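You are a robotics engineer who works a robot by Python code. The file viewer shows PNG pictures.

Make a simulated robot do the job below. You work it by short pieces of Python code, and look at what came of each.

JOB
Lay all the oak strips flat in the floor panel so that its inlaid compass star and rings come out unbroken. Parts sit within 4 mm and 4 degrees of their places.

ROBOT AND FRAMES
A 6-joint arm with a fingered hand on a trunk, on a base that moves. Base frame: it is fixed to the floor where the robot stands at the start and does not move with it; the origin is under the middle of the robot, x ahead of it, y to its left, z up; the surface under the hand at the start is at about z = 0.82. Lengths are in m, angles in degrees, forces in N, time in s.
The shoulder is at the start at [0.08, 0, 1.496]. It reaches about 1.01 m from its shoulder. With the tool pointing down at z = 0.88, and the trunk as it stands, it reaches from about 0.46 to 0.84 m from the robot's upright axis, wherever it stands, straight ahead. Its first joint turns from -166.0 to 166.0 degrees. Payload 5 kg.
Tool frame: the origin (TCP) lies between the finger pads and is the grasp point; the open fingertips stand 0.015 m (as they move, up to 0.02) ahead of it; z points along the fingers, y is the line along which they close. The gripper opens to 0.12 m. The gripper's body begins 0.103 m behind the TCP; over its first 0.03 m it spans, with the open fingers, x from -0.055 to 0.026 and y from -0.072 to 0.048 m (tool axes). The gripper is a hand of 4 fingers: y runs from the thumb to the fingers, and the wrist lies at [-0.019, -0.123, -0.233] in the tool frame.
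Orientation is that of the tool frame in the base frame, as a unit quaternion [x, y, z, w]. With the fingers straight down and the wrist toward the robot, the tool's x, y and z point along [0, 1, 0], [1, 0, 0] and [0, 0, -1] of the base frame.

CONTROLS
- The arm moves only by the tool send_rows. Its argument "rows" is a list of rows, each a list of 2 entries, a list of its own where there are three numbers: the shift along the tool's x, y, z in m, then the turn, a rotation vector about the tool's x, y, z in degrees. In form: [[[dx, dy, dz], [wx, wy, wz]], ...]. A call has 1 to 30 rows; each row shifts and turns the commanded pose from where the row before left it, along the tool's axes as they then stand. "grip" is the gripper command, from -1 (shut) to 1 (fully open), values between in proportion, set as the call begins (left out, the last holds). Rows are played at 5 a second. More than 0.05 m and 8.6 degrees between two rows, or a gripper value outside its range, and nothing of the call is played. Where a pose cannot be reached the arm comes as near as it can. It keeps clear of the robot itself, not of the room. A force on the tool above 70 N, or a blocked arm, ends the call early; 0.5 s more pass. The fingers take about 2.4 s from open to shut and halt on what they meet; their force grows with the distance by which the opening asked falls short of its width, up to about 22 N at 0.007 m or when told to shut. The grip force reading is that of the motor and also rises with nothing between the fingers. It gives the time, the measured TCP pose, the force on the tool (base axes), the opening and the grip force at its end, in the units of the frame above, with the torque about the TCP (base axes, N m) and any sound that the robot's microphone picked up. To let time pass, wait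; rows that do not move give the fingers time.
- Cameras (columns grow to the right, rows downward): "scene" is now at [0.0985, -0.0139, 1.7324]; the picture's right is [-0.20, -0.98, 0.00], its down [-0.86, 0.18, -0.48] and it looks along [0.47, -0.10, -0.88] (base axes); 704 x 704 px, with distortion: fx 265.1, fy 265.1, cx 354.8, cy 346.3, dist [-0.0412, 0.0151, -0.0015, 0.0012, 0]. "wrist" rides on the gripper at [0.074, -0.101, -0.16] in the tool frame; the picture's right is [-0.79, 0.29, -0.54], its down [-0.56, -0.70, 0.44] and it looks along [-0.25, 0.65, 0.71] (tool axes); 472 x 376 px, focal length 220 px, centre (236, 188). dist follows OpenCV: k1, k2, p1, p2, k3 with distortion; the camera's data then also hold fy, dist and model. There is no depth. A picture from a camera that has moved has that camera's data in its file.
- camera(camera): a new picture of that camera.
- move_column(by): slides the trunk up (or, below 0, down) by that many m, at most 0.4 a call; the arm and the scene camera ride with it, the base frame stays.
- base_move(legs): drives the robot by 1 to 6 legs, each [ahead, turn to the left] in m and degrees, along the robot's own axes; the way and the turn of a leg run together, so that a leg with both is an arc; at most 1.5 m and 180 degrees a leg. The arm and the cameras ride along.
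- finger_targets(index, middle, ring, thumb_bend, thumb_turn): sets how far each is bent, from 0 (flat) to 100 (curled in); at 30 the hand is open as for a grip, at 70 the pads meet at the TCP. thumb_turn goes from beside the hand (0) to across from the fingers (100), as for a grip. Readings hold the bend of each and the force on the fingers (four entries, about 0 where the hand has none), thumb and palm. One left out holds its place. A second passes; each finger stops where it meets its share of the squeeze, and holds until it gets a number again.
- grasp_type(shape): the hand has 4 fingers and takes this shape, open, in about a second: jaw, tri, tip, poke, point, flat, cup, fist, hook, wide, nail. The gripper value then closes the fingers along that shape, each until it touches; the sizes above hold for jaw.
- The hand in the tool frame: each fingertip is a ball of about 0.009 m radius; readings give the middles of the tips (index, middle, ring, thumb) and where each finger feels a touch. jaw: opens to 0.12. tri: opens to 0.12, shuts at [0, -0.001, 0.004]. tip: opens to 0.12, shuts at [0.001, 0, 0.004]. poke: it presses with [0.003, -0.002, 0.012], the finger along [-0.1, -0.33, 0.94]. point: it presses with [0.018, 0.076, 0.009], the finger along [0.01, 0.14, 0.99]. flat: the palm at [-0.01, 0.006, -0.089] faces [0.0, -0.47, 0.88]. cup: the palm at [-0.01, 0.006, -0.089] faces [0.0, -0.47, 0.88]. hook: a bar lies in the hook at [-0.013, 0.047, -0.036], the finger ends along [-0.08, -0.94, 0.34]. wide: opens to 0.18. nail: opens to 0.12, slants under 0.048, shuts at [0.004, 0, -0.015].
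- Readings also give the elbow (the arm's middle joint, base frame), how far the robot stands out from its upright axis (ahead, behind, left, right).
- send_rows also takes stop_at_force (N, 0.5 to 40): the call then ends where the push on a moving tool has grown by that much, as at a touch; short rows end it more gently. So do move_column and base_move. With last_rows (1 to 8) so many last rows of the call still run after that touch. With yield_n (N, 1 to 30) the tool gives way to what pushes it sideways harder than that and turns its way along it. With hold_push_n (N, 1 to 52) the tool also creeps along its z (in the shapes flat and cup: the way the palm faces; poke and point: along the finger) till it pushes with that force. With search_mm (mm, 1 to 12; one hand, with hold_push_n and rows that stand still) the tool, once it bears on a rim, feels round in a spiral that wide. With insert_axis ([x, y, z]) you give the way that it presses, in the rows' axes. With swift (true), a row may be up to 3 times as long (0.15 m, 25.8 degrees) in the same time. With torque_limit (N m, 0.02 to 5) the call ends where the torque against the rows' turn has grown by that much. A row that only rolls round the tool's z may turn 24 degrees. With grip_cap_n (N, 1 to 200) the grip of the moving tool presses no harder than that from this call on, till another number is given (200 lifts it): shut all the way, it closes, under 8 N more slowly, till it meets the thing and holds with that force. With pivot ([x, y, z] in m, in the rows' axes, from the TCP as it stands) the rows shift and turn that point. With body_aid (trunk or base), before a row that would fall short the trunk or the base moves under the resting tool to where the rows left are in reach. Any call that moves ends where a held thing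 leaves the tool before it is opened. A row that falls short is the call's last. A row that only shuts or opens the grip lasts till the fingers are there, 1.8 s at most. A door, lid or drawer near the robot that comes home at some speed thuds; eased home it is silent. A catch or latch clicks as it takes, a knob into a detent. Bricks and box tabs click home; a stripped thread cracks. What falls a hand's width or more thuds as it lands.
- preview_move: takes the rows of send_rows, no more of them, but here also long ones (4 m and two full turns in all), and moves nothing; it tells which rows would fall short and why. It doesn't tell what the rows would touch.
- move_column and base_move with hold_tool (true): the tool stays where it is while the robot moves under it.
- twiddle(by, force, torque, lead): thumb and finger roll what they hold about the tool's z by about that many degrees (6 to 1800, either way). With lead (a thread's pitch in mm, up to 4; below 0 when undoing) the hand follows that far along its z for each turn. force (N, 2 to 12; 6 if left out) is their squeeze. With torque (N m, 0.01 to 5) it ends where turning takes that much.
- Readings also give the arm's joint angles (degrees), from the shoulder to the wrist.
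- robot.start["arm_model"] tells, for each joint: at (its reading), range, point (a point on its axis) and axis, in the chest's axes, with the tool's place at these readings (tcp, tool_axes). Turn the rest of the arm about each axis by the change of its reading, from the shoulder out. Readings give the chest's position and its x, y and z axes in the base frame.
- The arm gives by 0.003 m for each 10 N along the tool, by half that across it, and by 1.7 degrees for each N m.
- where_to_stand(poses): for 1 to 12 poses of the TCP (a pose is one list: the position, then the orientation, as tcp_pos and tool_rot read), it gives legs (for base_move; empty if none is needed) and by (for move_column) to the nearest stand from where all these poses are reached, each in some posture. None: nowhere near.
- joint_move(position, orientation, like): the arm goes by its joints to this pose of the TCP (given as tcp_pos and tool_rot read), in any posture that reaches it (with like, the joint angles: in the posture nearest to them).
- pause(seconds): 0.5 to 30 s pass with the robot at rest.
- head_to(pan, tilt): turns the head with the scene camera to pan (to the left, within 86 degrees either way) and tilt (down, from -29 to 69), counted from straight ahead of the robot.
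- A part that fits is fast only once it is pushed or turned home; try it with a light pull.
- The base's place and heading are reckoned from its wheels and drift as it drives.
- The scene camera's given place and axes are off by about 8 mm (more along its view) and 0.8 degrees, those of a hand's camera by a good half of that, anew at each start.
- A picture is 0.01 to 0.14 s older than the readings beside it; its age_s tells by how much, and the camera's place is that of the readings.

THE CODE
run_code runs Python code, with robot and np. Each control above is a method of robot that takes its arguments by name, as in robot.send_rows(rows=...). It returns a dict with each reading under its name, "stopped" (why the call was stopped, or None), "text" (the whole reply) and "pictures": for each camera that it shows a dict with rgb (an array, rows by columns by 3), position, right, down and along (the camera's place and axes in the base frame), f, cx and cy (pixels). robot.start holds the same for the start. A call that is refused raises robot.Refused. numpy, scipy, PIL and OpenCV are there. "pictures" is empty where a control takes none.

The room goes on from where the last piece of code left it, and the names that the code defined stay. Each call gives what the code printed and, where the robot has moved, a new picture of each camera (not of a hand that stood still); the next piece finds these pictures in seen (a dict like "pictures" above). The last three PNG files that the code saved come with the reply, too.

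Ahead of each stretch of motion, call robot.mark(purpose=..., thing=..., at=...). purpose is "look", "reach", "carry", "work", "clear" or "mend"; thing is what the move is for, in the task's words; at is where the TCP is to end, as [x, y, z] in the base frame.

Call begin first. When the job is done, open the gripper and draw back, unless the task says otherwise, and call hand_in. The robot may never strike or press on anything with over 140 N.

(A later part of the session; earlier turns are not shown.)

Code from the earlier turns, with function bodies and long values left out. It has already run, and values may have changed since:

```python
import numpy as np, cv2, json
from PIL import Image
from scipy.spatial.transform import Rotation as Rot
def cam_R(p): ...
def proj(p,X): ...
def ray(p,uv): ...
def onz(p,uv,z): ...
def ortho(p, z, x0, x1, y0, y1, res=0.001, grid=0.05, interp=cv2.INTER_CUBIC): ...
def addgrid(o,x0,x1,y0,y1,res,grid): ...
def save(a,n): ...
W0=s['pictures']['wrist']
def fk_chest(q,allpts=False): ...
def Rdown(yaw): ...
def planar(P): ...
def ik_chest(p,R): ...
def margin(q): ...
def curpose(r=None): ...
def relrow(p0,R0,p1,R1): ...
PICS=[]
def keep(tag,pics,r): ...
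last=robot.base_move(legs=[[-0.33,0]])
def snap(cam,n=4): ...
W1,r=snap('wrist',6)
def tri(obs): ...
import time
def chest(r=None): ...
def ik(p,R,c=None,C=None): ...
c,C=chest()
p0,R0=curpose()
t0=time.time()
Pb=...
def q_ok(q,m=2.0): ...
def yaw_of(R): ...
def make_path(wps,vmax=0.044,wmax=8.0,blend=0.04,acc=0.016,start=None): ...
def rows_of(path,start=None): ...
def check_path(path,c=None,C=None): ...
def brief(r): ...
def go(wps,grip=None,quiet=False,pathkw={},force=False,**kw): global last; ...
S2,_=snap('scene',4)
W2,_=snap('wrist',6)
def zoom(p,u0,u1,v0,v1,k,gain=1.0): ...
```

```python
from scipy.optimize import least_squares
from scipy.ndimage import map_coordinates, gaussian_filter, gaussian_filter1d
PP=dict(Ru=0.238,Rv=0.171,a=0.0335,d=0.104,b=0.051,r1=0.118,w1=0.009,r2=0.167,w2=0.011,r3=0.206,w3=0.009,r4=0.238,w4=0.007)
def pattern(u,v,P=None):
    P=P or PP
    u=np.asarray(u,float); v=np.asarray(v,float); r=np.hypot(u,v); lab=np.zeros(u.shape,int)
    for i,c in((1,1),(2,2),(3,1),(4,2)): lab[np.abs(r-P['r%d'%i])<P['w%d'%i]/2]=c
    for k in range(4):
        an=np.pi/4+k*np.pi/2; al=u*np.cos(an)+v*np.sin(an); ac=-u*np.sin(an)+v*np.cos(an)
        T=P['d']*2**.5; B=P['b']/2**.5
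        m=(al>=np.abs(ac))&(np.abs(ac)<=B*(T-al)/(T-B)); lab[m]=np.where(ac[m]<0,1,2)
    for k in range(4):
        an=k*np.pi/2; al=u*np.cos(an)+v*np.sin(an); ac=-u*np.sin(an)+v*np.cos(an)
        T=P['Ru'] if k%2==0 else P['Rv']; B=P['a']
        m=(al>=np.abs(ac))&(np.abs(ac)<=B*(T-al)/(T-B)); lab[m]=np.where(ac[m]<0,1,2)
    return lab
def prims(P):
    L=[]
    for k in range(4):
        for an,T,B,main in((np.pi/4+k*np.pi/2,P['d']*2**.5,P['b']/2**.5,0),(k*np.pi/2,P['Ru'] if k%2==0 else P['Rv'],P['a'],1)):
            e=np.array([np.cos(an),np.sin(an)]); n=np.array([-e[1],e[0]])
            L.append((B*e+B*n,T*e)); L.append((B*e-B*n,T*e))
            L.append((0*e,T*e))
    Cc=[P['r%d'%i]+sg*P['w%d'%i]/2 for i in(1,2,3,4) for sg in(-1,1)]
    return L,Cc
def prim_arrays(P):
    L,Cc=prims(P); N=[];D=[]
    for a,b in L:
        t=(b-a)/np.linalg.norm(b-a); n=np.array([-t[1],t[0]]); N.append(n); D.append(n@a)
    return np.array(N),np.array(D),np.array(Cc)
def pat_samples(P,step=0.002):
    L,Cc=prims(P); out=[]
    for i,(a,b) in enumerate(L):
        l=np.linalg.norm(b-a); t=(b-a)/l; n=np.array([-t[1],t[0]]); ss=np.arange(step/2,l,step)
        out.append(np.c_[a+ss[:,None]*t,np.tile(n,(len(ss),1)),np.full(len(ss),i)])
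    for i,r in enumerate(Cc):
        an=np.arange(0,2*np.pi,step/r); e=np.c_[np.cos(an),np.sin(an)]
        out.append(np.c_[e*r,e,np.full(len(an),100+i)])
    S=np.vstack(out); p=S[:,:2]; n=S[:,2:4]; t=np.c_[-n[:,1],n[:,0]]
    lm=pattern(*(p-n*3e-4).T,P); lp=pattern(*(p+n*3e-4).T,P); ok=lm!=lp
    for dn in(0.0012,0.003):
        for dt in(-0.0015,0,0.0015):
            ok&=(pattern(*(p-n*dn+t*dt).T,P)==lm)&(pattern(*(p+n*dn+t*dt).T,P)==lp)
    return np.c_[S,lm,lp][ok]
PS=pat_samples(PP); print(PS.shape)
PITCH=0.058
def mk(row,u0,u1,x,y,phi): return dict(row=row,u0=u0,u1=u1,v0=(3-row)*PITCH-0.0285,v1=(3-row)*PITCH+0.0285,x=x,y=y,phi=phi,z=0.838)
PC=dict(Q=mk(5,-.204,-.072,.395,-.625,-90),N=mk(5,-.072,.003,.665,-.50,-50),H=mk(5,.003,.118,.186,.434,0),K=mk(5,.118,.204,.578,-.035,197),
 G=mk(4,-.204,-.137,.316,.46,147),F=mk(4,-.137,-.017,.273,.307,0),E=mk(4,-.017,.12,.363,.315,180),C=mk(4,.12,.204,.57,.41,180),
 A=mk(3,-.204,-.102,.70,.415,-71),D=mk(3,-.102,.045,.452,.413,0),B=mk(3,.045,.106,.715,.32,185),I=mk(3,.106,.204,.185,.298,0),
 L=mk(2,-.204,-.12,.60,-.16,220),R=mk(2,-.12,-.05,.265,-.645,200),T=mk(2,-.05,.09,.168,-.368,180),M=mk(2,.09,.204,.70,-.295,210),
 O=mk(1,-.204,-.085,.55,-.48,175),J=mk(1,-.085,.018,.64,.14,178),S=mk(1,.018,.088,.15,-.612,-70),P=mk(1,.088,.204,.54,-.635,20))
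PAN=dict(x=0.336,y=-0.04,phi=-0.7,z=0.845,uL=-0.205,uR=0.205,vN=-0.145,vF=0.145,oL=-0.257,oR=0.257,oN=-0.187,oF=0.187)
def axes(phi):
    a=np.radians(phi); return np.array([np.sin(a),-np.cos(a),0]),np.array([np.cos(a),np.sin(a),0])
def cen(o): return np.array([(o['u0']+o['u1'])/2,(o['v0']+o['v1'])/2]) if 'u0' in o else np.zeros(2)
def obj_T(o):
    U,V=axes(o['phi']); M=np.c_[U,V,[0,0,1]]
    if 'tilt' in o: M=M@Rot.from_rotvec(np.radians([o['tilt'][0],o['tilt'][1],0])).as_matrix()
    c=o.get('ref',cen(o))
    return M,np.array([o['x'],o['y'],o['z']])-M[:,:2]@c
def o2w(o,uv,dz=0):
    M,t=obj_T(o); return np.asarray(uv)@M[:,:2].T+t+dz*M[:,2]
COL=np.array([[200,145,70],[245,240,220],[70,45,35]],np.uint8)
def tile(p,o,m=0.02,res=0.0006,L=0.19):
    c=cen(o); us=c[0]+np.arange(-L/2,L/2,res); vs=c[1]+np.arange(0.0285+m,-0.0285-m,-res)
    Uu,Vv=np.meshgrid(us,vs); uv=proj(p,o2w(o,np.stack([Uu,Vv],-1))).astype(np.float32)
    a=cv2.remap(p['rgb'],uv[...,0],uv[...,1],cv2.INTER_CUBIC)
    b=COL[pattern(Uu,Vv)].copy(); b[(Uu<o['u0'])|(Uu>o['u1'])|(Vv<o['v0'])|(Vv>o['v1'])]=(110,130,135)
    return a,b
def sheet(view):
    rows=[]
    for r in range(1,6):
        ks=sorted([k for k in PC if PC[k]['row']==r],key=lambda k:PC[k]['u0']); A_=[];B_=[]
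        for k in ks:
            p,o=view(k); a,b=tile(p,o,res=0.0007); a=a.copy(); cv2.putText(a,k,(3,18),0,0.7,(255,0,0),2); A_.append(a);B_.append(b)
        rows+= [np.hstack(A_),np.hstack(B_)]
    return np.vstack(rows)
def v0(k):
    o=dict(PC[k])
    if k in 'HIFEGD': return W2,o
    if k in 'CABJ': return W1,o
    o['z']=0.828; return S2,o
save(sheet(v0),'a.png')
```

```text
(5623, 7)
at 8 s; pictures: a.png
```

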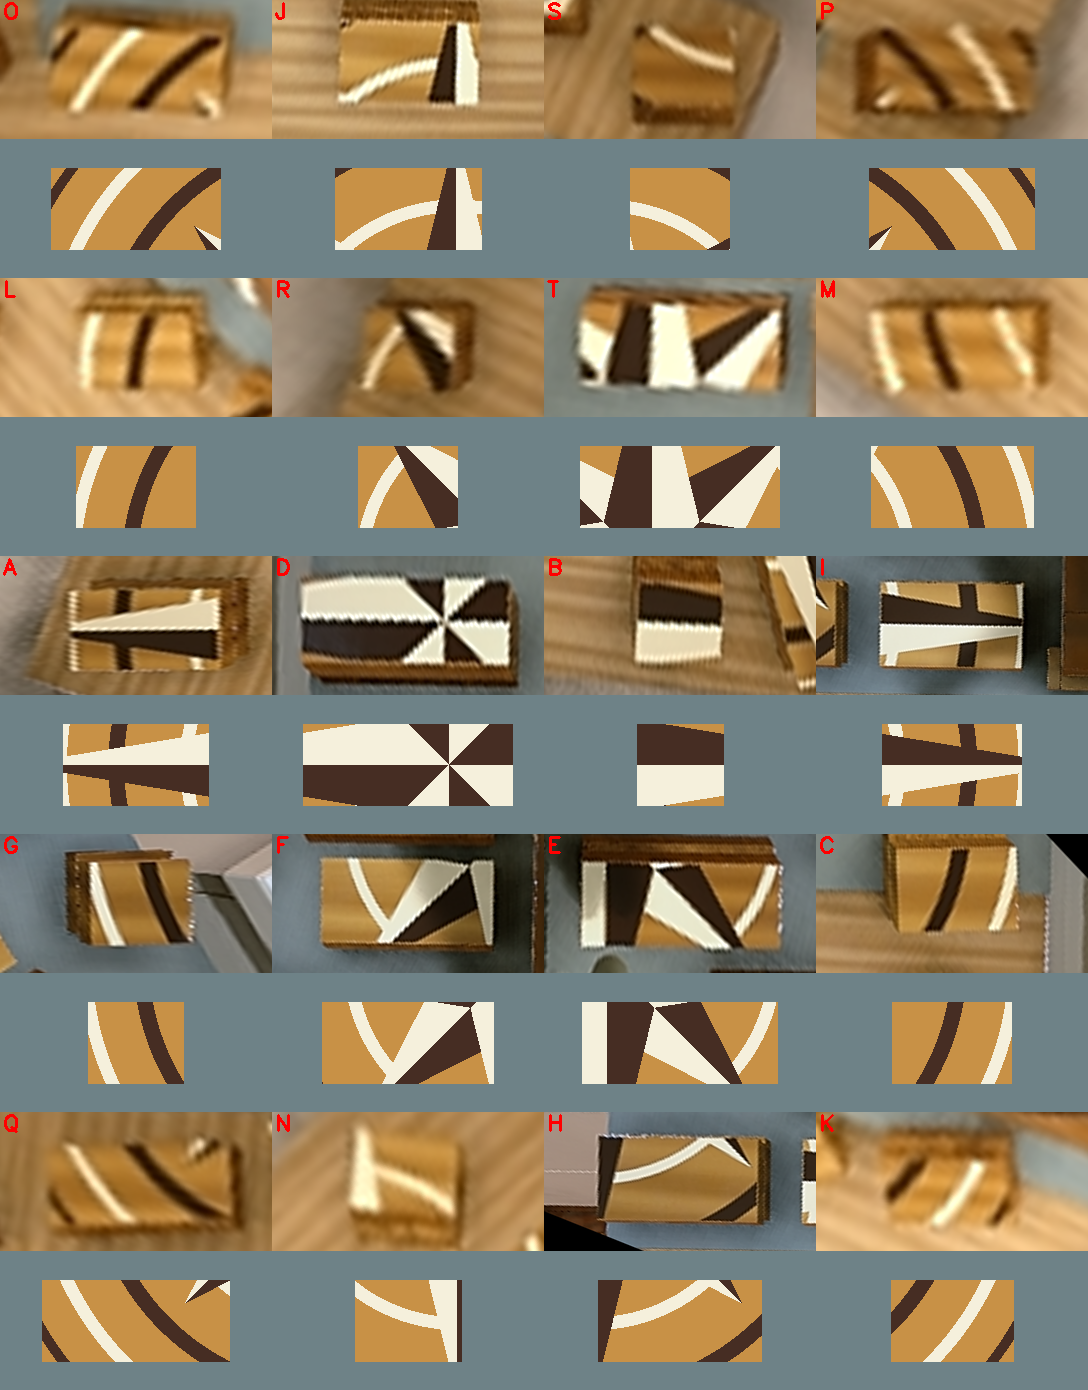

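```python
PC['S']['phi']=110; PC['N']['phi']=130; PC['M']['phi']=30
PC['N'].update(u1=0.0); PC['H'].update(u0=0.002)
# nominal wrist mount from readings
def camM(p): return cam_R(p).T
Ms=[];ts=[]
for a in PICS:
    if a['cam']=='wrist':
        P_,R_=curpose(a['r']); Ms.append(R_.T@camM(a['p'])); ts.append(R_.T@(a['p']['position']-P_))
print(np.round(ts,4)); print(np.round(Ms[0],4),np.round(Ms[2],4))
def lum(rgb): return rgb[...,0]*0.3+rgb[...,1]*0.5+rgb[...,2]*0.2
def samp(img,uv):
    sh=uv.shape[:-1]; uv=uv.reshape(-1,2)
    return np.stack([map_coordinates(img[...,c],[uv[:,1],uv[:,0]],order=1,mode='nearest') for c in range(3)],-1).reshape(sh+(3,))
def outline_samples(rect,step=0.002,ids=(200,201,202,203),m=0.003):
    u0,u1,v0,v1=rect; out=[]
    vs=np.arange(v0+m,v1-m,step); us=np.arange(u0+m,u1-m,step)
    for u,sg,i in((u0,-1,ids[0]),(u1,1,ids[1])): out.append(np.c_[np.full(len(vs),u),vs,np.full(len(vs),sg),0*vs,np.full(len(vs),i)])
    for v,sg,i in((v0,-1,ids[2]),(v1,1,ids[3])): out.append(np.c_[us,np.full(len(us),v),0*us,np.full(len(us),sg),np.full(len(us),i)])
    return np.vstack(out)
def obj_samples(o):
    if 'u0' in o:
        m=0.0015; S=PS[(PS[:,0]>o['u0']+m)&(PS[:,0]<o['u1']-m)&(PS[:,1]>o['v0']+m)&(PS[:,1]<o['v1']-m)]
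        O=outline_samples((o['u0'],o['u1'],o['v0'],o['v1'])); q=O[:,:2]-O[:,2:4]*0.001; t=np.c_[-O[:,3],O[:,2]]
        lab=pattern(*q.T); ok=(pattern(*(q-O[:,2:4]*0.002).T)==lab)&(pattern(*(q+t*0.0015).T)==lab)&(pattern(*(q-t*0.0015).T)==lab)
        return np.vstack([S,np.c_[O,lab,np.full(len(O),-1)][ok]])
    m=0.002
    ins=(PS[:,0]>o['uL']-m)&(PS[:,0]<o['uR']+m)&(PS[:,1]>o['vN']-m)&(PS[:,1]<o['vF']+m)
    out=(PS[:,0]>o['oL']+m)&(PS[:,0]<o['oR']-m)&(PS[:,1]>o['oN']+m)&(PS[:,1]<o['oF']-m)
    S=PS[out&~ins]
    I=outline_samples((o['uL'],o['uR'],o['vN'],o['vF']),0.004); I[:,2:4]*=-1
    O=outline_samples((o['oL'],o['oR'],o['oN'],o['oF']),0.005,(204,205,206,207),0.045)
    O=np.vstack([I,O]); q=O[:,:2]-O[:,2:4]*0.001; lab=pattern(*q.T); ok=(lab==0)&(pattern(*(q-O[:,2:4]*0.002).T)==0)
    return np.vstack([S,np.c_[O,lab,np.full(len(O),-1)][ok]])
def colok(c,lab):
    R,G,B=c[...,0],c[...,1],c[...,2]; L=lum(c)
    wood=(R>G*1.10)&(R>B*1.35)&(L>35); white=(L>105)&(B>0.6*R)&(R>0.93*G)&(R>=B*0.97); dark=(L<115)&(R>G*1.04)&(R>B*1.08)
    return np.where(lab==0,wood,np.where(lab==1,white,np.where(lab==2,dark,True)))
def find_edges(p,o,rng=3.0,mask=None,pat_only=False,check=True):
    """edge points of object o in (corrected) picture p: rows [U,V,id,weight]"""
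    S=obj_samples(o)
    if pat_only: S=S[S[:,4]<200]
    img=p['rgb'].astype(np.float32); H,W=img.shape[:2]
    X=o2w(o,S[:,:2]); fr=((X-p['position'])@np.array(p['along']))>0.03
    S=S[fr]; X=X[fr]
    if len(S)==0: return np.zeros((0,4))
    uv=proj(p,X); t=np.c_[-S[:,3],S[:,2]]
    dt=(proj(p,o2w(o,S[:,:2]+t*1e-4))-uv)/1e-4; dn=(proj(p,o2w(o,S[:,:2]+S[:,2:4]*1e-4))-uv)/1e-4
    lt=np.linalg.norm(dt,axis=1); T=dt/lt[:,None]; N=np.c_[-T[:,1],T[:,0]]; sc=(N*dn).sum(1); N*=np.sign(sc)[:,None]; sc=np.abs(sc)
    ok=(uv[:,0]>4)&(uv[:,0]<W-5)&(uv[:,1]>4)&(uv[:,1]<H-5)
    if mask is not None: ok&=~mask[np.clip(uv[:,1].round().astype(int),0,H-1),np.clip(uv[:,0].round().astype(int),0,W-1)]
    S,uv,T,N,sc,lt=S[ok],uv[ok],T[ok],N[ok],sc[ok],lt[ok]
    if len(S)==0: return np.zeros((0,4))
    h=0.25; ss=np.arange(-rng-2,rng+2+1e-6,h)
    G=uv[:,None,None,:]+ss[None,:,None,None]*N[:,None,None,:]+np.array([-1,0,1.])[None,None,:,None]*T[:,None,None,:]
    C=samp(img,G).mean(2); dC=gaussian_filter1d(C,0.55/h,axis=1,order=1,mode='nearest')/h
    lv=np.array([1,2,0]); lm=S[:,5].astype(int); lp=S[:,6].astype(int)
    pol=np.sign(lv[lp]-lv[lm]); g=np.where((lp>=0)[:,None],lum(dC)*pol[:,None],np.linalg.norm(dC,axis=2)/3**.5)
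    sc_=g*np.exp(-0.5*(ss/(rng*0.9))**2)[None]; sc_[:,np.abs(ss)>rng]=-1
    pk=np.zeros_like(g,bool); pk[:,1:-1]=(g[:,1:-1]>=g[:,:-2])&(g[:,1:-1]>g[:,2:]); sc_[~pk]=-1
    j=np.clip(sc_.argmax(1),1,len(ss)-2); i=np.arange(len(j)); a,b,c=g[i,j-1],g[i,j],g[i,j+1]
    d=ss[j]+h*0.5*(a-c)/np.minimum(a-2*b+c,-1e-6); good=(sc_[i,j]>0)&(b>np.where(lp>=0,6,7))
    if check:
        k=int(1.75/h); good&=colok(C[i,np.clip(j-k,0,len(ss)-1)],lm)&colok(C[i,np.clip(j+k,0,len(ss)-1)],lp)
    w=np.sqrt(np.clip(lt*0.002/2.0,0.05,1))*np.where(lp>=0,1,0.7)
    return np.c_[uv+d[:,None]*N,S[:,4],w][good]
def edge_res(p,o,E,PA,rays=None):
    """pixel residuals"""
    M,t=obj_T(o)
    if rays is None: rays=cam_rays(p,E[:,:2])
    d=rays@cam_R(p)@M; c=M.T@(p['position']-t)
    lam=-c[2]/d[:,2]; q=c[:2]+lam[:,None]*d[:,:2]
    ids=E[:,2].astype(int); N,D,Cc=PA; n=np.zeros((len(E),2)); r=np.zeros(len(E))
    m=ids<100; n[m]=N[ids[m]]; r[m]=(n[m]*q[m]).sum(1)-D[ids[m]]
    m=(ids>=100)&(ids<200); rr=np.linalg.norm(q[m],axis=1); n[m]=q[m]/rr[:,None]; r[m]=rr-Cc[ids[m]-100]
    ks=('u0','u1','v0','v1') if 'u0' in o else('uL','uR','vN','vF','oL','oR','oN','oF')
    for i,k in enumerate(ks):
        m=ids==200+i; ax=(i%4)//2; n[m,ax]=1; r[m]=q[m,ax]-o[k]
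    # metres -> pixels
    A=cam_R(p)@M; gx=lam*((n@A[0,:2])-(n*d[:,:2]).sum(1)/d[:,2]*A[0,2]); gy=lam*((n@A[1,:2])-(n*d[:,:2]).sum(1)/d[:,2]*A[1,2])
    return r*p['f']/np.hypot(gx,gy)
def cam_rays(p,uv):
    if len(uv)==0: return np.zeros((0,3))
    K=np.array([[p['f'],0,p['cx']],[0,p.get('fy',p['f']),p['cy']],[0,0,1]]); d=np.array(p['dist'],float) if 'dist' in p else np.zeros(5)
    n=cv2.undistortPoints(np.ascontiguousarray(uv,float).reshape(-1,1,2),K,d).reshape(-1,2); return np.c_[n,np.ones(len(n))]
def fit_obj(p,o,keys=('x','y','phi'),rngs=(6,4,2.5,2),mask=None,prior=None,pat_first=True,check=True):
    o=dict(o); o.setdefault('ref',cen(o)); PA=prim_arrays(PP); sg=dict(phi=5.0); sg.update(prior or {}); o0=dict(o); info=None
    for it,rg in enumerate(rngs):
        E=find_edges(p,o,rg,mask,check=check)
        if len(E)<8: return o,dict(n=len(E),rms=9)
        rays=cam_rays(p,E[:,:2]); S=np.array([sg.get(k,0.01) for k in keys]); x0=np.array([o0[k] for k in keys])
        def f(x):
            oo=dict(o); oo.update(zip(keys,x0+x*S)); return np.r_[edge_res(p,oo,E,PA,rays)*E[:,3],x*0.5]
        r=least_squares(f,(np.array([o[k] for k in keys])-x0)/S,loss='cauchy' if it else 'soft_l1',f_scale=max(0.4,rg/6))
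        o.update(zip(keys,map(float,x0+r.x*S))); e=r.fun[:len(E)]/E[:,3]
        info=dict(n=len(E),inl=int((np.abs(e)<0.8).sum()),rms=round(float(np.median(np.abs(e))*1.48),2))
    return o,info
HM=np.zeros((376,472),np.uint8)
cv2.fillPoly(HM,[np.array([(236,180),(246,160),(296,122),(310,116),(472,146),(472,372),(400,322),(356,250),(272,302),(245,328),(208,340),(188,332),(188,305),(204,278),(236,262),(250,222),(266,203),(252,199)],np.int32)],1); HM=HM>0
for k in 'HIFEGD':
    o,info=fit_obj(W2,PC[k],('x','y','phi','u0','u1','v0','v1'),mask=HM,prior=dict(u0=.003,u1=.003,v0=.002,v1=.002))
    print(k,info,{a:round(b,4) for a,b in o.items() if a!='ref'})
for nm,W in(('W0',W0),('W1',W1),('W2',W2)):
    o,info=fit_obj(W,PAN,rngs=(10,6,4,2.5),mask=HM); print(nm,info,{a:round(o[a],4) for a in('x','y','phi')})
```

```text
[[ 0.0723 -0.1006 -0.1606]
 [ 0.0723 -0.1017 -0.1589]
 [ 0.0719 -0.1007 -0.1601]]
[[-0.7886 -0.5613 -0.2511]
 [ 0.2904 -0.6999  0.6526]
 [-0.5421  0.4417  0.7149]] [[-0.7901 -0.5593 -0.2507]
 [ 0.2888 -0.7006  0.6526]
 [-0.5406  0.4432  0.715 ]]
H {'n': 277, 'inl': 189, 'rms': 0.34} {'row': 5, 'u0': 0.0023, 'u1': 0.1138, 'v0': -0.1462, 'v1': -0.0867, 'x': 0.1887, 'y': 0.4335, 'phi': -0.9913, 'z': 0.838}
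I {'n': 291, 'inl': 282, 'rms': 0.21} {'row': 3, 'u0': 0.1048, 'u1': 0.2041, 'v0': -0.0295, 'v1': 0.0294, 'x': 0.1854, 'y': 0.298, 'phi': -1.0847, 'z': 0.838}
F {'n': 305, 'inl': 272, 'rms': 0.16} {'row': 4, 'u0': -0.1367, 'u1': -0.0162, 'v0': -0.0884, 'v1': -0.0292, 'x': 0.2754, 'y': 0.3082, 'phi': -0.9251, 'z': 0.838}
E {'n': 340, 'inl': 319, 'rms': 0.3} {'row': 4, 'u0': -0.017, 'u1': 0.1208, 'v0': -0.0878, 'v1': -0.0291, 'x': 0.3637, 'y': 0.3147, 'phi': 179.1093, 'z': 0.838}
G {'n': 206, 'inl': 195, 'rms': 0.2} {'row': 4, 'u0': -0.2049, 'u1': -0.1354, 'v0': -0.087, 'v1': -0.0278, 'x': 0.317, 'y': 0.4623, 'phi': 148.4425, 'z': 0.838}
D {'n': 306, 'inl': 304, 'rms': 0.19} {'row': 3, 'u0': -0.0996, 'u1': 0.0451, 'v0': -0.0285, 'v1': 0.0294, 'x': 0.4557, 'y': 0.4164, 'phi': -0.9456, 'z': 0.838}
W0 {'n': 37, 'inl': 16, 'rms': 1.36} {'x': 0.3431, 'y': -0.0504, 'phi': 1.5271}
W1 {'n': 732, 'inl': 509, 'rms': 0.61} {'x': 0.3288, 'y': -0.0363, 'phi': -0.5493}
W2 {'n': 411, 'inl': 170, 'rms': 1.83} {'x': 0.3388, 'y': -0.0401, 'phi': 0.8816}
at 8 s; pictures: none, as the robot has not moved
```

```python
TH={}; PRI={}
def par(k,v,sd,mean=None):
    if k not in TH: TH[k]=float(v); PRI[k]=(float(v if mean is None else mean),sd)
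for i in range(6):
    par(('mount','wrist',i),0,0.005 if i<3 else 0.5); par(('mount','scene',i),0,0.008 if i<3 else 0.9)
for k,v in PP.items(): par(('pat',k),v,0.003)
for k in('x','y','phi','z','uL','uR','vN','vF','oL','oR','oN','oF'): par(('PAN',k),PAN[k],3 if k=='phi' else 0.01)
par(('zmat',),0.838,0.01); par(('dzwood',),0,0.001)
ONWOOD='ABJKLMNPQRS'
for n,o in PC.items():
    o['ref']=cen(o)
    for k in('x','y','phi','u0','u1','v0','v1'): par((n,k),o[k],{'x':.03,'y':.03,'phi':10,'u0':.004,'u1':.004,'v0':.0012,'v1':.0012}[k])
def add_pic(tag,cam,p,stand,r=None,sd=(0.0006,0.1)):
    d=dict(tag=tag,cam=cam,p=p,stand=stand,r=r)
    for i in range(6): par(('pic',tag,cam,i),0,sd[0] if i<3 else sd[1])
    for i in range(3): par(('stand',stand,i),0,(1e-5,1e-5,1e-4)[i] if stand=='back' else (0.004,0.003,0.4)[i])
    VIEWS[(tag,cam)]=d; return d
def view_keys(d): return [('mount',d['cam'],i) for i in range(6)]+[('pic',d['tag'],d['cam'],i) for i in range(6)]+[('stand',d['stand'],i) for i in range(3)]
def mounted(p,cam,T=None):
    T=T or TH; m=np.array([T[('mount',cam,i)] for i in range(6)]); M=camM(p)
    U_,_,Vt=np.linalg.svd(M); M=U_@Vt
    q=dict(p); q['position']=p['position']+M@m[:3]; M=M@Rot.from_rotvec(np.radians(m[3:])).as_matrix()
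    q['right'],q['down'],q['along']=M.T; return q
def view(d,T=None):
    T=T or TH; q=mounted(d['p'],d['cam'],T); M=camM(q); pos=q['position']
    e=np.array([T[('pic',d['tag'],d['cam'],i)] for i in range(6)]); st=np.array([T[('stand',d['stand'],i)] for i in range(3)])
    pos=pos+e[:3]; M=Rot.from_rotvec(np.radians(e[3:])).as_matrix()@M
    Rz=Rot.from_rotvec([0,0,np.radians(st[2])]).as_matrix(); c=np.array([0.33,0,0])
    q['position']=Rz@(pos-c)+c+[st[0],st[1],0]; q['right'],q['down'],q['along']=(Rz@M).T; return q
PANK=('x','y','phi','z','uL','uR','vN','vF','oL','oR','oN','oF')
def obj_keys(n): return [('PAN',k) for k in PANK] if n=='PAN' else [(n,k) for k in('x','y','phi','u0','u1','v0','v1')]+[('zmat',),('dzwood',)]
def obj(n,T=None):
    T=T or TH
    if n=='PAN': return {k:T[('PAN',k)] for k in PANK}
    o=dict(PC[n]); o.update({k:T[(n,k)] for k in('x','y','phi','u0','u1','v0','v1')}); o['z']=T[('zmat',)]+(T[('dzwood',)] if n in ONWOOD else 0); return o
def getPP(T=None):
    T=T or TH; return {k:T[('pat',k)] for k in PP}
def solve(blocks,extra=[],iters=4,free=None,cs=0.5,verbose=True):
    keys=[k for k in TH if free is None or free(k)]; ix={k:i for i,k in enumerate(keys)}; n=len(keys)
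    sd=np.array([PRI[k][1] for k in keys]); mu=np.array([PRI[k][0] for k in keys])
    for it in range(iters):
        Hh=np.eye(n); g=(np.array([TH[k] for k in keys])-mu)/sd; PA=prim_arrays(getPP()); tot=[]
        PAs={}
        for k in PP:
            if ('pat',k) in ix: T=dict(TH); T[('pat',k)]+=1e-5; PAs[k]=prim_arrays(getPP(T))
        vc={}
        for vk,nm,E,rays,sig in blocks:
            d=VIEWS[vk]
            if vk not in vc:
                L={}
                for k in view_keys(d):
                    if k in ix: T=dict(TH); h=1e-5 if PRI[k][1]<0.05 else 1e-3; T[k]+=h; L[k]=(view(d,T),h)
                vc[vk]=(view(d),L)
            p,L=vc[vk]; o=obj(nm); r0=edge_res(p,o,E,PA,rays); J=[];I=[]
            for k,(pp,h) in L.items(): J.append((edge_res(pp,o,E,PA,rays)-r0)/h); I.append(ix[k])
            for k in obj_keys(nm):
                if k in ix:
                    h=1e-3 if k[-1]=='phi' else 1e-5; old=TH[k]; TH[k]=old+h; oo=obj(nm); TH[k]=old
                    J.append((edge_res(p,oo,E,PA,rays)-r0)/h); I.append(ix[k])
            if d['cam']=='wrist':
                for k,A in PAs.items(): J.append((edge_res(p,o,E,A,rays)-r0)/1e-5); I.append(ix[('pat',k)])
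            if not I: continue
            J=np.array(J).T*sd[I]; w=(E[:,3]/sig)**2/(1+(r0/cs)**2)
            Hh[np.ix_(I,I)]+=J.T@(J*w[:,None]); g[I]+=J.T@(w*r0); tot.append(r0)
        for fn,ks in extra:
            r0=np.atleast_1d(fn(TH)); ks=[k for k in ks if k in ix]; J=[]
            for k in ks:
                h=PRI[k][1]*1e-3; old=TH[k]; TH[k]=old+h; J.append((np.atleast_1d(fn(TH))-r0)/h); TH[k]=old
            if ks:
                I=[ix[k] for k in ks]; J=np.array(J).T*sd[I]; Hh[np.ix_(I,I)]+=J.T@J; g[I]+=J.T@r0
        dx=-np.linalg.solve(Hh,g)
        for k,v in zip(keys,dx*sd): TH[k]+=v
    Cv=np.sqrt(np.diag(np.linalg.inv(Hh)))*sd
    if verbose: print('mad',round(np.median(np.abs(np.concatenate(tot)))*1.48,3),len(np.concatenate(tot)))
    return dict(zip(keys,Cv))
VIEWS={}
for a in PICS: add_pic(a['tag'],a['cam'],a['p'],'start' if a['tag']=='start' else 'back',a['r'],(0.0006,0.1) if a['cam']=='wrist' else (0.0003,0.05))
# hand-picked points to start the cameras off
def patpt(nm,uv): return lambda T:o2w(obj(nm,T),np.array(uv,float))
save(np.vstack([zoom(W2,180,320,140,345,5,1.6)]),'a.png')
for vk in[('start','wrist'),('back','wrist'),('look1','wrist')]:
    p=view(VIEWS[vk]); 
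    for k in 'ABCJKLMNDEFG':
        o,info=fit_obj(p,obj(k),mask=HM,rngs=(8,5,3,2))
        if info['n']>40 and info['rms']<0.6: print(vk,k,info,[round(o[a],4) for a in('x','y','phi')])
p=view(VIEWS[('look1','scene')])
for k in PC:
    o=obj(k); o['z']=0.828
    if k in 'HIFEGDCABJ': o['x']+=0.012; o['y']+=0.012; o['phi']-=1.5
    o,info=fit_obj(p,o,rngs=(3,2,1.5,1.5),check=False); print(k,info,[round(o[a],4) for a in('x','y','phi')])
```

```text
('start', 'wrist') A {'n': 171, 'inl': 150, 'rms': 0.14} [0.6915, 0.4146, -70.5802]
('start', 'wrist') B {'n': 142, 'inl': 111, 'rms': 0.49} [0.7114, 0.3168, 182.305]
('start', 'wrist') J {'n': 256, 'inl': 180, 'rms': 0.53} [0.6332, 0.1388, 177.2762]
('start', 'wrist') M {'n': 251, 'inl': 237, 'rms': 0.37} [0.7006, -0.2985, 32.0964]
('start', 'wrist') N {'n': 149, 'inl': 132, 'rms': 0.15} [0.6763, -0.5104, 126.2916]
('back', 'wrist') A {'n': 265, 'inl': 262, 'rms': 0.39} [0.6941, 0.4162, -70.4029]
('back', 'wrist') B {'n': 132, 'inl': 119, 'rms': 0.44} [0.7139, 0.3191, 182.1169]
('back', 'wrist') C {'n': 210, 'inl': 208, 'rms': 0.36} [0.5599, 0.4141, 181.625]
('back', 'wrist') K {'n': 76, 'inl': 54, 'rms': 0.57} [0.5794, -0.0458, 207.1591]
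('back', 'wrist') D {'n': 152, 'inl': 143, 'rms': 0.15} [0.4431, 0.4174, -1.035]
('back', 'wrist') E {'n': 147, 'inl': 136, 'rms': 0.5} [0.3528, 0.3169, 179.2834]
('look1', 'wrist') A {'n': 260, 'inl': 249, 'rms': 0.24} [0.6994, 0.4165, -70.7989]
('look1', 'wrist') B {'n': 53, 'inl': 49, 'rms': 0.23} [0.7211, 0.3179, 184.7509]
('look1', 'wrist') C {'n': 201, 'inl': 200, 'rms': 0.3} [0.5746, 0.4136, 181.1936]
('look1', 'wrist') D {'n': 306, 'inl': 289, 'rms': 0.25} [0.4557, 0.4162, -0.9118]
('look1', 'wrist') E {'n': 334, 'inl': 320, 'rms': 0.44} [0.3639, 0.3148, 179.1929]
('look1', 'wrist') F {'n': 294, 'inl': 224, 'rms': 0.42} [0.2752, 0.3081, -0.9437]
('look1', 'wrist') G {'n': 193, 'inl': 168, 'rms': 0.35} [0.3163, 0.4624, 148.0498]
Q {'n': 316, 'inl': 271, 'rms': 0.4} [0.3915, -0.6239, -88.1775]
N {'n': 187, 'inl': 177, 'rms': 0.28} [0.6693, -0.5023, 124.6285]
H {'n': 270, 'inl': 247, 'rms': 0.34} [0.2023, 0.4534, -2.0338]
K {'n': 222, 'inl': 182, 'rms': 0.48} [0.5764, -0.0318, 198.4929]
G {'n': 198, 'inl': 191, 'rms': 0.18} [0.3295, 0.4795, 146.5175]
F {'n': 210, 'inl': 137, 'rms': 0.82} [0.2787, 0.3222, -7.2701]
E {'n': 212, 'inl': 166, 'rms': 0.65} [0.3782, 0.3327, 183.6749]
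C {'n': 208, 'inl': 199, 'rms': 0.1} [0.5822, 0.425, 180.0392]
A {'n': 295, 'inl': 288, 'rms': 0.14} [0.7181, 0.4269, -71.6346]
D {'n': 346, 'inl': 311, 'rms': 0.24} [0.4652, 0.4305, -2.9996]
B {'n': 148, 'inl': 135, 'rms': 0.4} [0.7353, 0.3272, 182.4083]
I {'n': 57, 'inl': 44, 'rms': 0.65} [0.1988, 0.309, 4.9884]
L {'n': 208, 'inl': 193, 'rms': 0.47} [0.6021, -0.1603, 228.3831]
R {'n': 187, 'inl': 156, 'rms': 0.35} [0.2681, -0.6441, 198.9338]
T {'n': 338, 'inl': 333, 'rms': 0.23} [0.1672, -0.368, 177.9989]
M {'n': 277, 'inl': 257, 'rms': 0.27} [0.7015, -0.2931, 29.7337]
O {'n': 306, 'inl': 292, 'rms': 0.3} [0.5509, -0.4793, 172.5904]
J {'n': 254, 'inl': 242, 'rms': 0.34} [0.6491, 0.1476, 175.4389]
S {'n': 142, 'inl': 125, 'rms': 0.29} [0.1491, -0.6161, 109.5041]
P {'n': 293, 'inl': 266, 'rms': 0.4} [0.5417, -0.6362, 17.6454]
at 8 s; pictures: a.png
```

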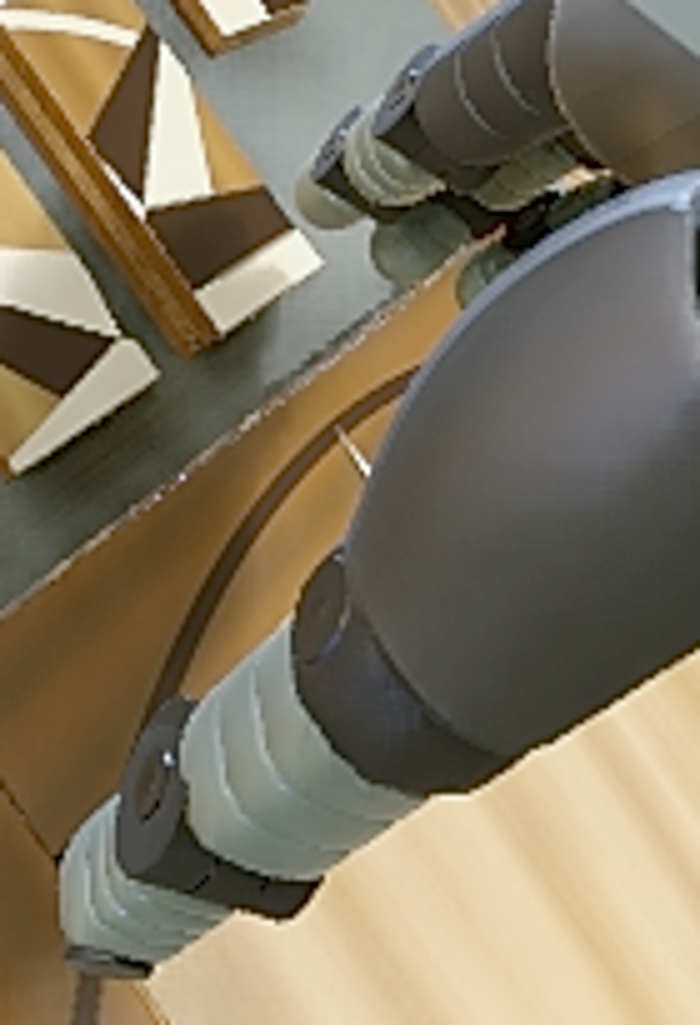

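```python
SM0=np.zeros((704,704),np.uint8)
cv2.fillPoly(SM0,[np.array([(0,640),(180,455),(215,420),(265,394),(330,383),(400,394),(440,428),(480,460),(704,510),(704,704),(0,704)],np.int32)],1)
SMA=SM0.copy(); cv2.fillPoly(SMA,[np.array([(232,315),(255,288),(295,280),(305,295),(304,330),(320,390),(288,392),(268,325),(240,328)],np.int32)],1)
SMB=SM0.copy(); cv2.fillPoly(SMB,[np.array([(228,358),(256,348),(272,368),(282,395),(215,420),(230,395)],np.int32)],1)
MASK={('start','scene'):SMA>0,('back','scene'):SMA>0,('look1','scene'):SMB>0}
def mask_of(vk): return MASK.get(vk,HM if vk[1]=='wrist' else SM0>0)
def blk(vk,nm,o=None,rng=2.0,sig=None):
    p=view(VIEWS[vk]); o=o or obj(nm); E=find_edges(p,o,rng,mask_of(vk),check=vk[1]=='wrist')
    if len(E)<25: return None
    return (vk,nm,E,cam_rays(p,E[:,:2]),sig or (0.8 if vk[1]=='wrist' else 1.0))
B=[]
for vk,ks in((('start','wrist'),'ABJMN'),(('back','wrist'),'ABCDEJ'),(('look1','wrist'),'ACDEFGHI')):
    for k in ks:
        o,info=fit_obj(view(VIEWS[vk]),obj(k),mask=HM,rngs=(8,5,3,2)); b=blk(vk,k,o)
        if b and info['rms']<0.7: B.append(b)
for vk,ks in((('look1','scene'),'QNHGCADBLRTMOJSPK'),(('start','scene'),'QNCABLRMOSPK')):
    for k in ks:
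        o=obj(k); o['z']=0.828
        if k in 'HIFEGDCABJ': o['x']+=0.012; o['y']+=0.012; o['phi']-=1.5
        o,info=fit_obj(view(VIEWS[vk]),o,rngs=(3,2,1.5,1.5),check=False); b=blk(vk,k,o,1.5)
        if b and info['rms']<0.7: B.append(b)
o=dict(PAN); o.update(x=0.341,y=-0.022,z=0.832,phi=-2.7); vk=('look1','scene')
o,info=fit_obj(view(VIEWS[vk]),o,('x','y','phi','z'),rngs=(3,2,1.5),check=False,mask=mask_of(vk)); print(o,info); B.append(blk(vk,'PAN',o,1.5))
t0=time.time(); sd=solve(B,iters=6); print(time.time()-t0)
def show(pref,sd=None):
    print(pref,{k[-1]:(round(TH[k],4),round(sd[k],4)) if sd and k in sd else round(TH[k],4) for k in TH if k[:len(pref)]==pref})
for pf in(('mount','wrist'),('mount','scene'),('stand','start'),('zmat',),('dzwood',),('PAN',),('pat',)): show(pf,sd)
```

```text
{'x': 0.3352772618631607, 'y': -0.020507455436856944, 'phi': -2.6336298708338077, 'z': 0.8385158260646413, 'uL': -0.205, 'uR': 0.205, 'vN': -0.145, 'vF': 0.145, 'oL': -0.257, 'oR': 0.257, 'oN': -0.187, 'oF': 0.187, 'ref': array([0., 0.])} {'n': 1177, 'inl': 1092, 'rms': 0.32}
mad 0.227 12115
2.690786600112915
('mount', 'wrist') {0: (np.float64(-0.0057), np.float64(0.003)), 1: (np.float64(-0.0076), np.float64(0.0028)), 2: (np.float64(0.0034), np.float64(0.0033)), 3: (np.float64(-0.1348), np.float64(0.1899)), 4: (np.float64(0.3584), np.float64(0.1683)), 5: (np.float64(0.259), np.float64(0.2271))}
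('mount', 'scene') {0: (np.float64(-0.0042), np.float64(0.0046)), 1: (np.float64(-0.0019), np.float64(0.0041)), 2: (np.float64(-0.0044), np.float64(0.0038)), 3: (np.float64(0.2952), np.float64(0.1854)), 4: (np.float64(0.5051), np.float64(0.2335)), 5: (np.float64(-1.0968), np.float64(0.2685))}
('stand', 'start') {0: (np.float64(0.0034), np.float64(0.0011)), 1: (np.float64(0.0001), np.float64(0.0014)), 2: (np.float64(0.0019), np.float64(0.0885))}
('zmat',) {'zmat': (np.float64(0.8414), np.float64(0.0039))}
('dzwood',) {'dzwood': (np.float64(-0.004), np.float64(0.0008))}
('PAN',) {'x': (np.float64(0.3383), np.float64(0.0027)), 'y': (np.float64(-0.0275), np.float64(0.0028)), 'phi': (np.float64(-1.341), np.float64(0.4557)), 'z': (np.float64(0.8431), np.float64(0.0041)), 'uL': (np.float64(-0.2013), np.float64(0.0023)), 'uR': (np.float64(0.2008), np.float64(0.0019)), 'vN': (np.float64(-0.1463), np.float64(0.0034)), 'vF': (np.float64(0.1441), np.float64(0.0018)), 'oL': (np.float64(-0.2556), np.float64(0.0025)), 'oR': (np.float64(0.2563), np.float64(0.0016)), 'oN': (np.float64(-0.187), np.float64(0.01)), 'oF': (np.float64(0.1834), np.float64(0.0019))}
('pat',) {'Ru': (np.float64(0.2369), np.float64(0.0013)), 'Rv': (np.float64(0.1726), np.float64(0.0016)), 'a': (np.float64(0.0329), np.float64(0.0002)), 'd': (np.float64(0.1063), np.float64(0.0016)), 'b': (np.float64(0.0476), np.float64(0.0007)), 'r1': (np.float64(0.1168), np.float64(0.0003)), 'w1': (np.float64(0.0072), np.float64(0.0003)), 'r2': (np.float64(0.1672), np.float64(0.0004)), 'w2': (np.float64(0.0115), np.float64(0.0003)), 'r3': (np.float64(0.2049), np.float64(0.0005)), 'w3': (np.float64(0.0082), np.float64(0.0004)), 'r4': (np.float64(0.238), np.float64(0.003)), 'w4': (np.float64(0.007), np.float64(0.003))}
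at 8 s; pictures: none, as the robot has not moved
```

```python
def upd_pat():
    global PS
    PP.update(getPP()); PS=pat_samples(PP)
upd_pat()
VIS={('start','wrist'):'ABJKLMN',('back','wrist'):'ABCDEJO',('look1','wrist'):'ACDEFGHI',('look1','scene'):'QNHGCADBLRTMOJSPK',('start','scene'):'QNCABDLRMOSPK',('back','scene'):'QNHGCADBLRTMOSPKEF'}
def all_blocks(rw=2.0):
    B=[]
    for vk,ks in VIS.items():
        for k in list(ks)+['PAN']:
            b=blk(vk,k,rng=rw if vk[1]=='wrist' else 1.5)
            if b: B.append(b)
    return B
for rw in(5,3,2): sd=solve(all_blocks(rw),iters=3); upd_pat()
def show(pref,sd=None):
    print(pref,' '.join('%s=%.4f%s'%(k[-1],TH[k],'(%.4f)'%sd[k] if sd and k in sd else '') for k in TH if k[:len(pref)]==pref))
for pf in(('mount','wrist'),('mount','scene'),('stand','start'),('zmat',),('dzwood',),('PAN',),('pat',)): show(pf,sd)
for k in TH:
    if k[0]=='pic' and k[-1]==0: show(k[:3])
for k in PC: show((k,))
P_,R_=curpose(); tips=np.array(last['fingertips'])@R_.T+P_
print(proj(W2,tips),proj(mounted(W2,'wrist'),tips))
def overlay(p,objs,box=None,k=4,pts=None):
    H,W=p['rgb'].shape[:2]; u0,u1,v0,v1=box or (0,W,0,H); a=zoom(p,u0,u1,v0,v1,k,1.2)
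    for o in objs:
        S=obj_samples(o); X=o2w(o,S[:,:2]); X=X[((X-p['position'])@np.array(p['along']))>0.03]
        for q in (proj(p,X)-[u0,v0]+0.5)*k-0.5:
            if abs(q).max()<5000: cv2.circle(a,tuple(int(round(x)) for x in q),1,(0,255,255),-1)
    if pts is not None:
        for q in (np.array(pts)-[u0,v0]+0.5)*k-0.5: cv2.drawMarker(a,tuple(int(round(x)) for x in q),(255,0,0),cv2.MARKER_CROSS,14,1)
    return a
save(overlay(view(VIEWS[('look1','wrist')]),[obj(k) for k in list(PC)+['PAN']],k=3,pts=proj(mounted(W2,'wrist'),tips)),'a.png')
save(overlay(view(VIEWS[('back','wrist')]),[obj(k) for k in list(PC)+['PAN']],k=3),'b.png')
```

```text
mad 0.236 20733
mad 0.223 21039
mad 0.226 21058
('mount', 'wrist') 0=-0.0049(0.0028) 1=-0.0050(0.0025) 2=0.0051(0.0032) 3=-0.1269(0.1775) 4=0.2242(0.1475) 5=0.2802(0.2122)
('mount', 'scene') 0=0.0022(0.0028) 1=-0.0001(0.0031) 2=-0.0070(0.0034) 3=0.2781(0.1181) 4=0.3941(0.1763) 5=-1.0649(0.2541)
('stand', 'start') 0=0.0053(0.0008) 1=0.0007(0.0013) 2=-0.0414(0.0669)
('zmat',) zmat=0.8396(0.0037)
('dzwood',) dzwood=-0.0072(0.0006)
('PAN',) x=0.3307(0.0019) y=-0.0308(0.0023) phi=-1.4039(0.2927) z=0.8502(0.0037) uL=-0.2052(0.0004) uR=0.2010(0.0011) vN=-0.1447(0.0006) vF=0.1450(0.0004) oL=-0.2550(0.0004) oR=0.2543(0.0008) oN=-0.1846(0.0006) oF=0.1827(0.0003)
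('pat',) Ru=0.2372(0.0012) Rv=0.1732(0.0014) a=0.0331(0.0002) d=0.1075(0.0009) b=0.0471(0.0005) r1=0.1170(0.0002) w1=0.0071(0.0002) r2=0.1678(0.0002) w2=0.0115(0.0002) r3=0.2052(0.0002) w3=0.0078(0.0002) r4=0.2361(0.0003) w4=0.0066(0.0001)
('pic', 'start', 'scene') 0=0.0001 1=-0.0001 2=0.0001 3=-0.0372 4=-0.0352 5=-0.0158
('pic', 'start', 'wrist') 0=-0.0001 1=0.0004 2=0.0003 3=-0.0582 4=-0.0768 5=-0.0255
('pic', 'back', 'scene') 0=-0.0000 1=0.0000 2=-0.0000 3=0.0161 4=0.0197 5=0.0080
('pic', 'back', 'wrist') 0=0.0003 1=-0.0005 2=0.0005 3=-0.0006 4=-0.0893 5=-0.0313
('pic', 'look1', 'scene') 0=-0.0000 1=0.0000 2=-0.0000 3=0.0182 4=0.0153 5=0.0101
('pic', 'look1', 'wrist') 0=-0.0002 1=0.0001 2=-0.0009 3=-0.0159 4=0.1718 5=0.0420
('Q',) x=0.4039 y=-0.6402 phi=-86.4622 u0=-0.2045 u1=-0.0746 v0=-0.1444 v1=-0.0879
('N',) x=0.6843 y=-0.5129 phi=125.7807 u0=-0.0716 u1=0.0008 v0=-0.1441 v1=-0.0875
('H',) x=0.1893 y=0.4354 phi=-1.1771 u0=0.0030 u1=0.1206 v0=-0.1452 v1=-0.0871
('K',) x=0.5793 y=-0.0386 phi=199.8022 u0=0.1139 u1=0.2048 v0=-0.1444 v1=-0.0874
('G',) x=0.3147 y=0.4636 phi=147.8861 u0=-0.2041 u1=-0.1363 v0=-0.0867 v1=-0.0291
('F',) x=0.2731 y=0.3141 phi=-1.4586 u0=-0.1343 u1=-0.0165 v0=-0.0871 v1=-0.0294
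('E',) x=0.3602 y=0.3195 phi=178.6257 u0=-0.0160 u1=0.1185 v0=-0.0863 v1=-0.0295
('C',) x=0.5652 y=0.4137 phi=181.2221 u0=0.1204 u1=0.2034 v0=-0.0867 v1=-0.0293
('A',) x=0.7072 y=0.4205 phi=-70.7994 u0=-0.2035 u1=-0.0991 v0=-0.0288 v1=0.0285
('D',) x=0.4498 y=0.4182 phi=-1.5443 u0=-0.0973 u1=0.0441 v0=-0.0282 v1=0.0283
('B',) x=0.7259 y=0.3220 phi=181.5597 u0=0.0467 u1=0.1055 v0=-0.0282 v1=0.0277
('I',) x=0.1857 y=0.3044 phi=-1.3875 u0=0.1068 u1=0.2038 v0=-0.0288 v1=0.0287
('L',) x=0.6046 y=-0.1683 phi=229.9025 u0=-0.2007 u1=-0.1201 v0=0.0288 v1=0.0868
('R',) x=0.2790 y=-0.6639 phi=199.0630 u0=-0.1163 u1=-0.0520 v0=0.0296 v1=0.0865
('T',) x=0.1696 y=-0.3795 phi=178.7117 u0=-0.0505 u1=0.0892 v0=0.0297 v1=0.0865
('M',) x=0.7107 y=-0.2985 phi=31.2858 u0=0.0898 u1=0.2026 v0=0.0294 v1=0.0866
('O',) x=0.5564 y=-0.4885 phi=173.0793 u0=-0.2038 u1=-0.0845 v0=0.0872 v1=0.1447
('J',) x=0.6459 y=0.1433 phi=176.4016 u0=-0.0826 u1=0.0154 v0=0.0882 v1=0.1454
('S',) x=0.1567 y=-0.6348 phi=110.6141 u0=0.0188 u1=0.0897 v0=0.0877 v1=0.1446
('P',) x=0.5570 y=-0.6515 phi=19.8339 u0=0.0892 u1=0.2038 v0=0.0879 v1=0.1443
[[245.07202979 179.23114322]
 [260.09348424 189.82127941]
 [277.76556526 198.80086218]
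 [205.72425985 314.84921132]] [[248.87887296 183.09235649]
 [264.13164899 193.71129271]
 [282.11818159 202.71720788]
 [211.70284331 325.93746473]]
at 8 s; pictures: a.png, b.png
```

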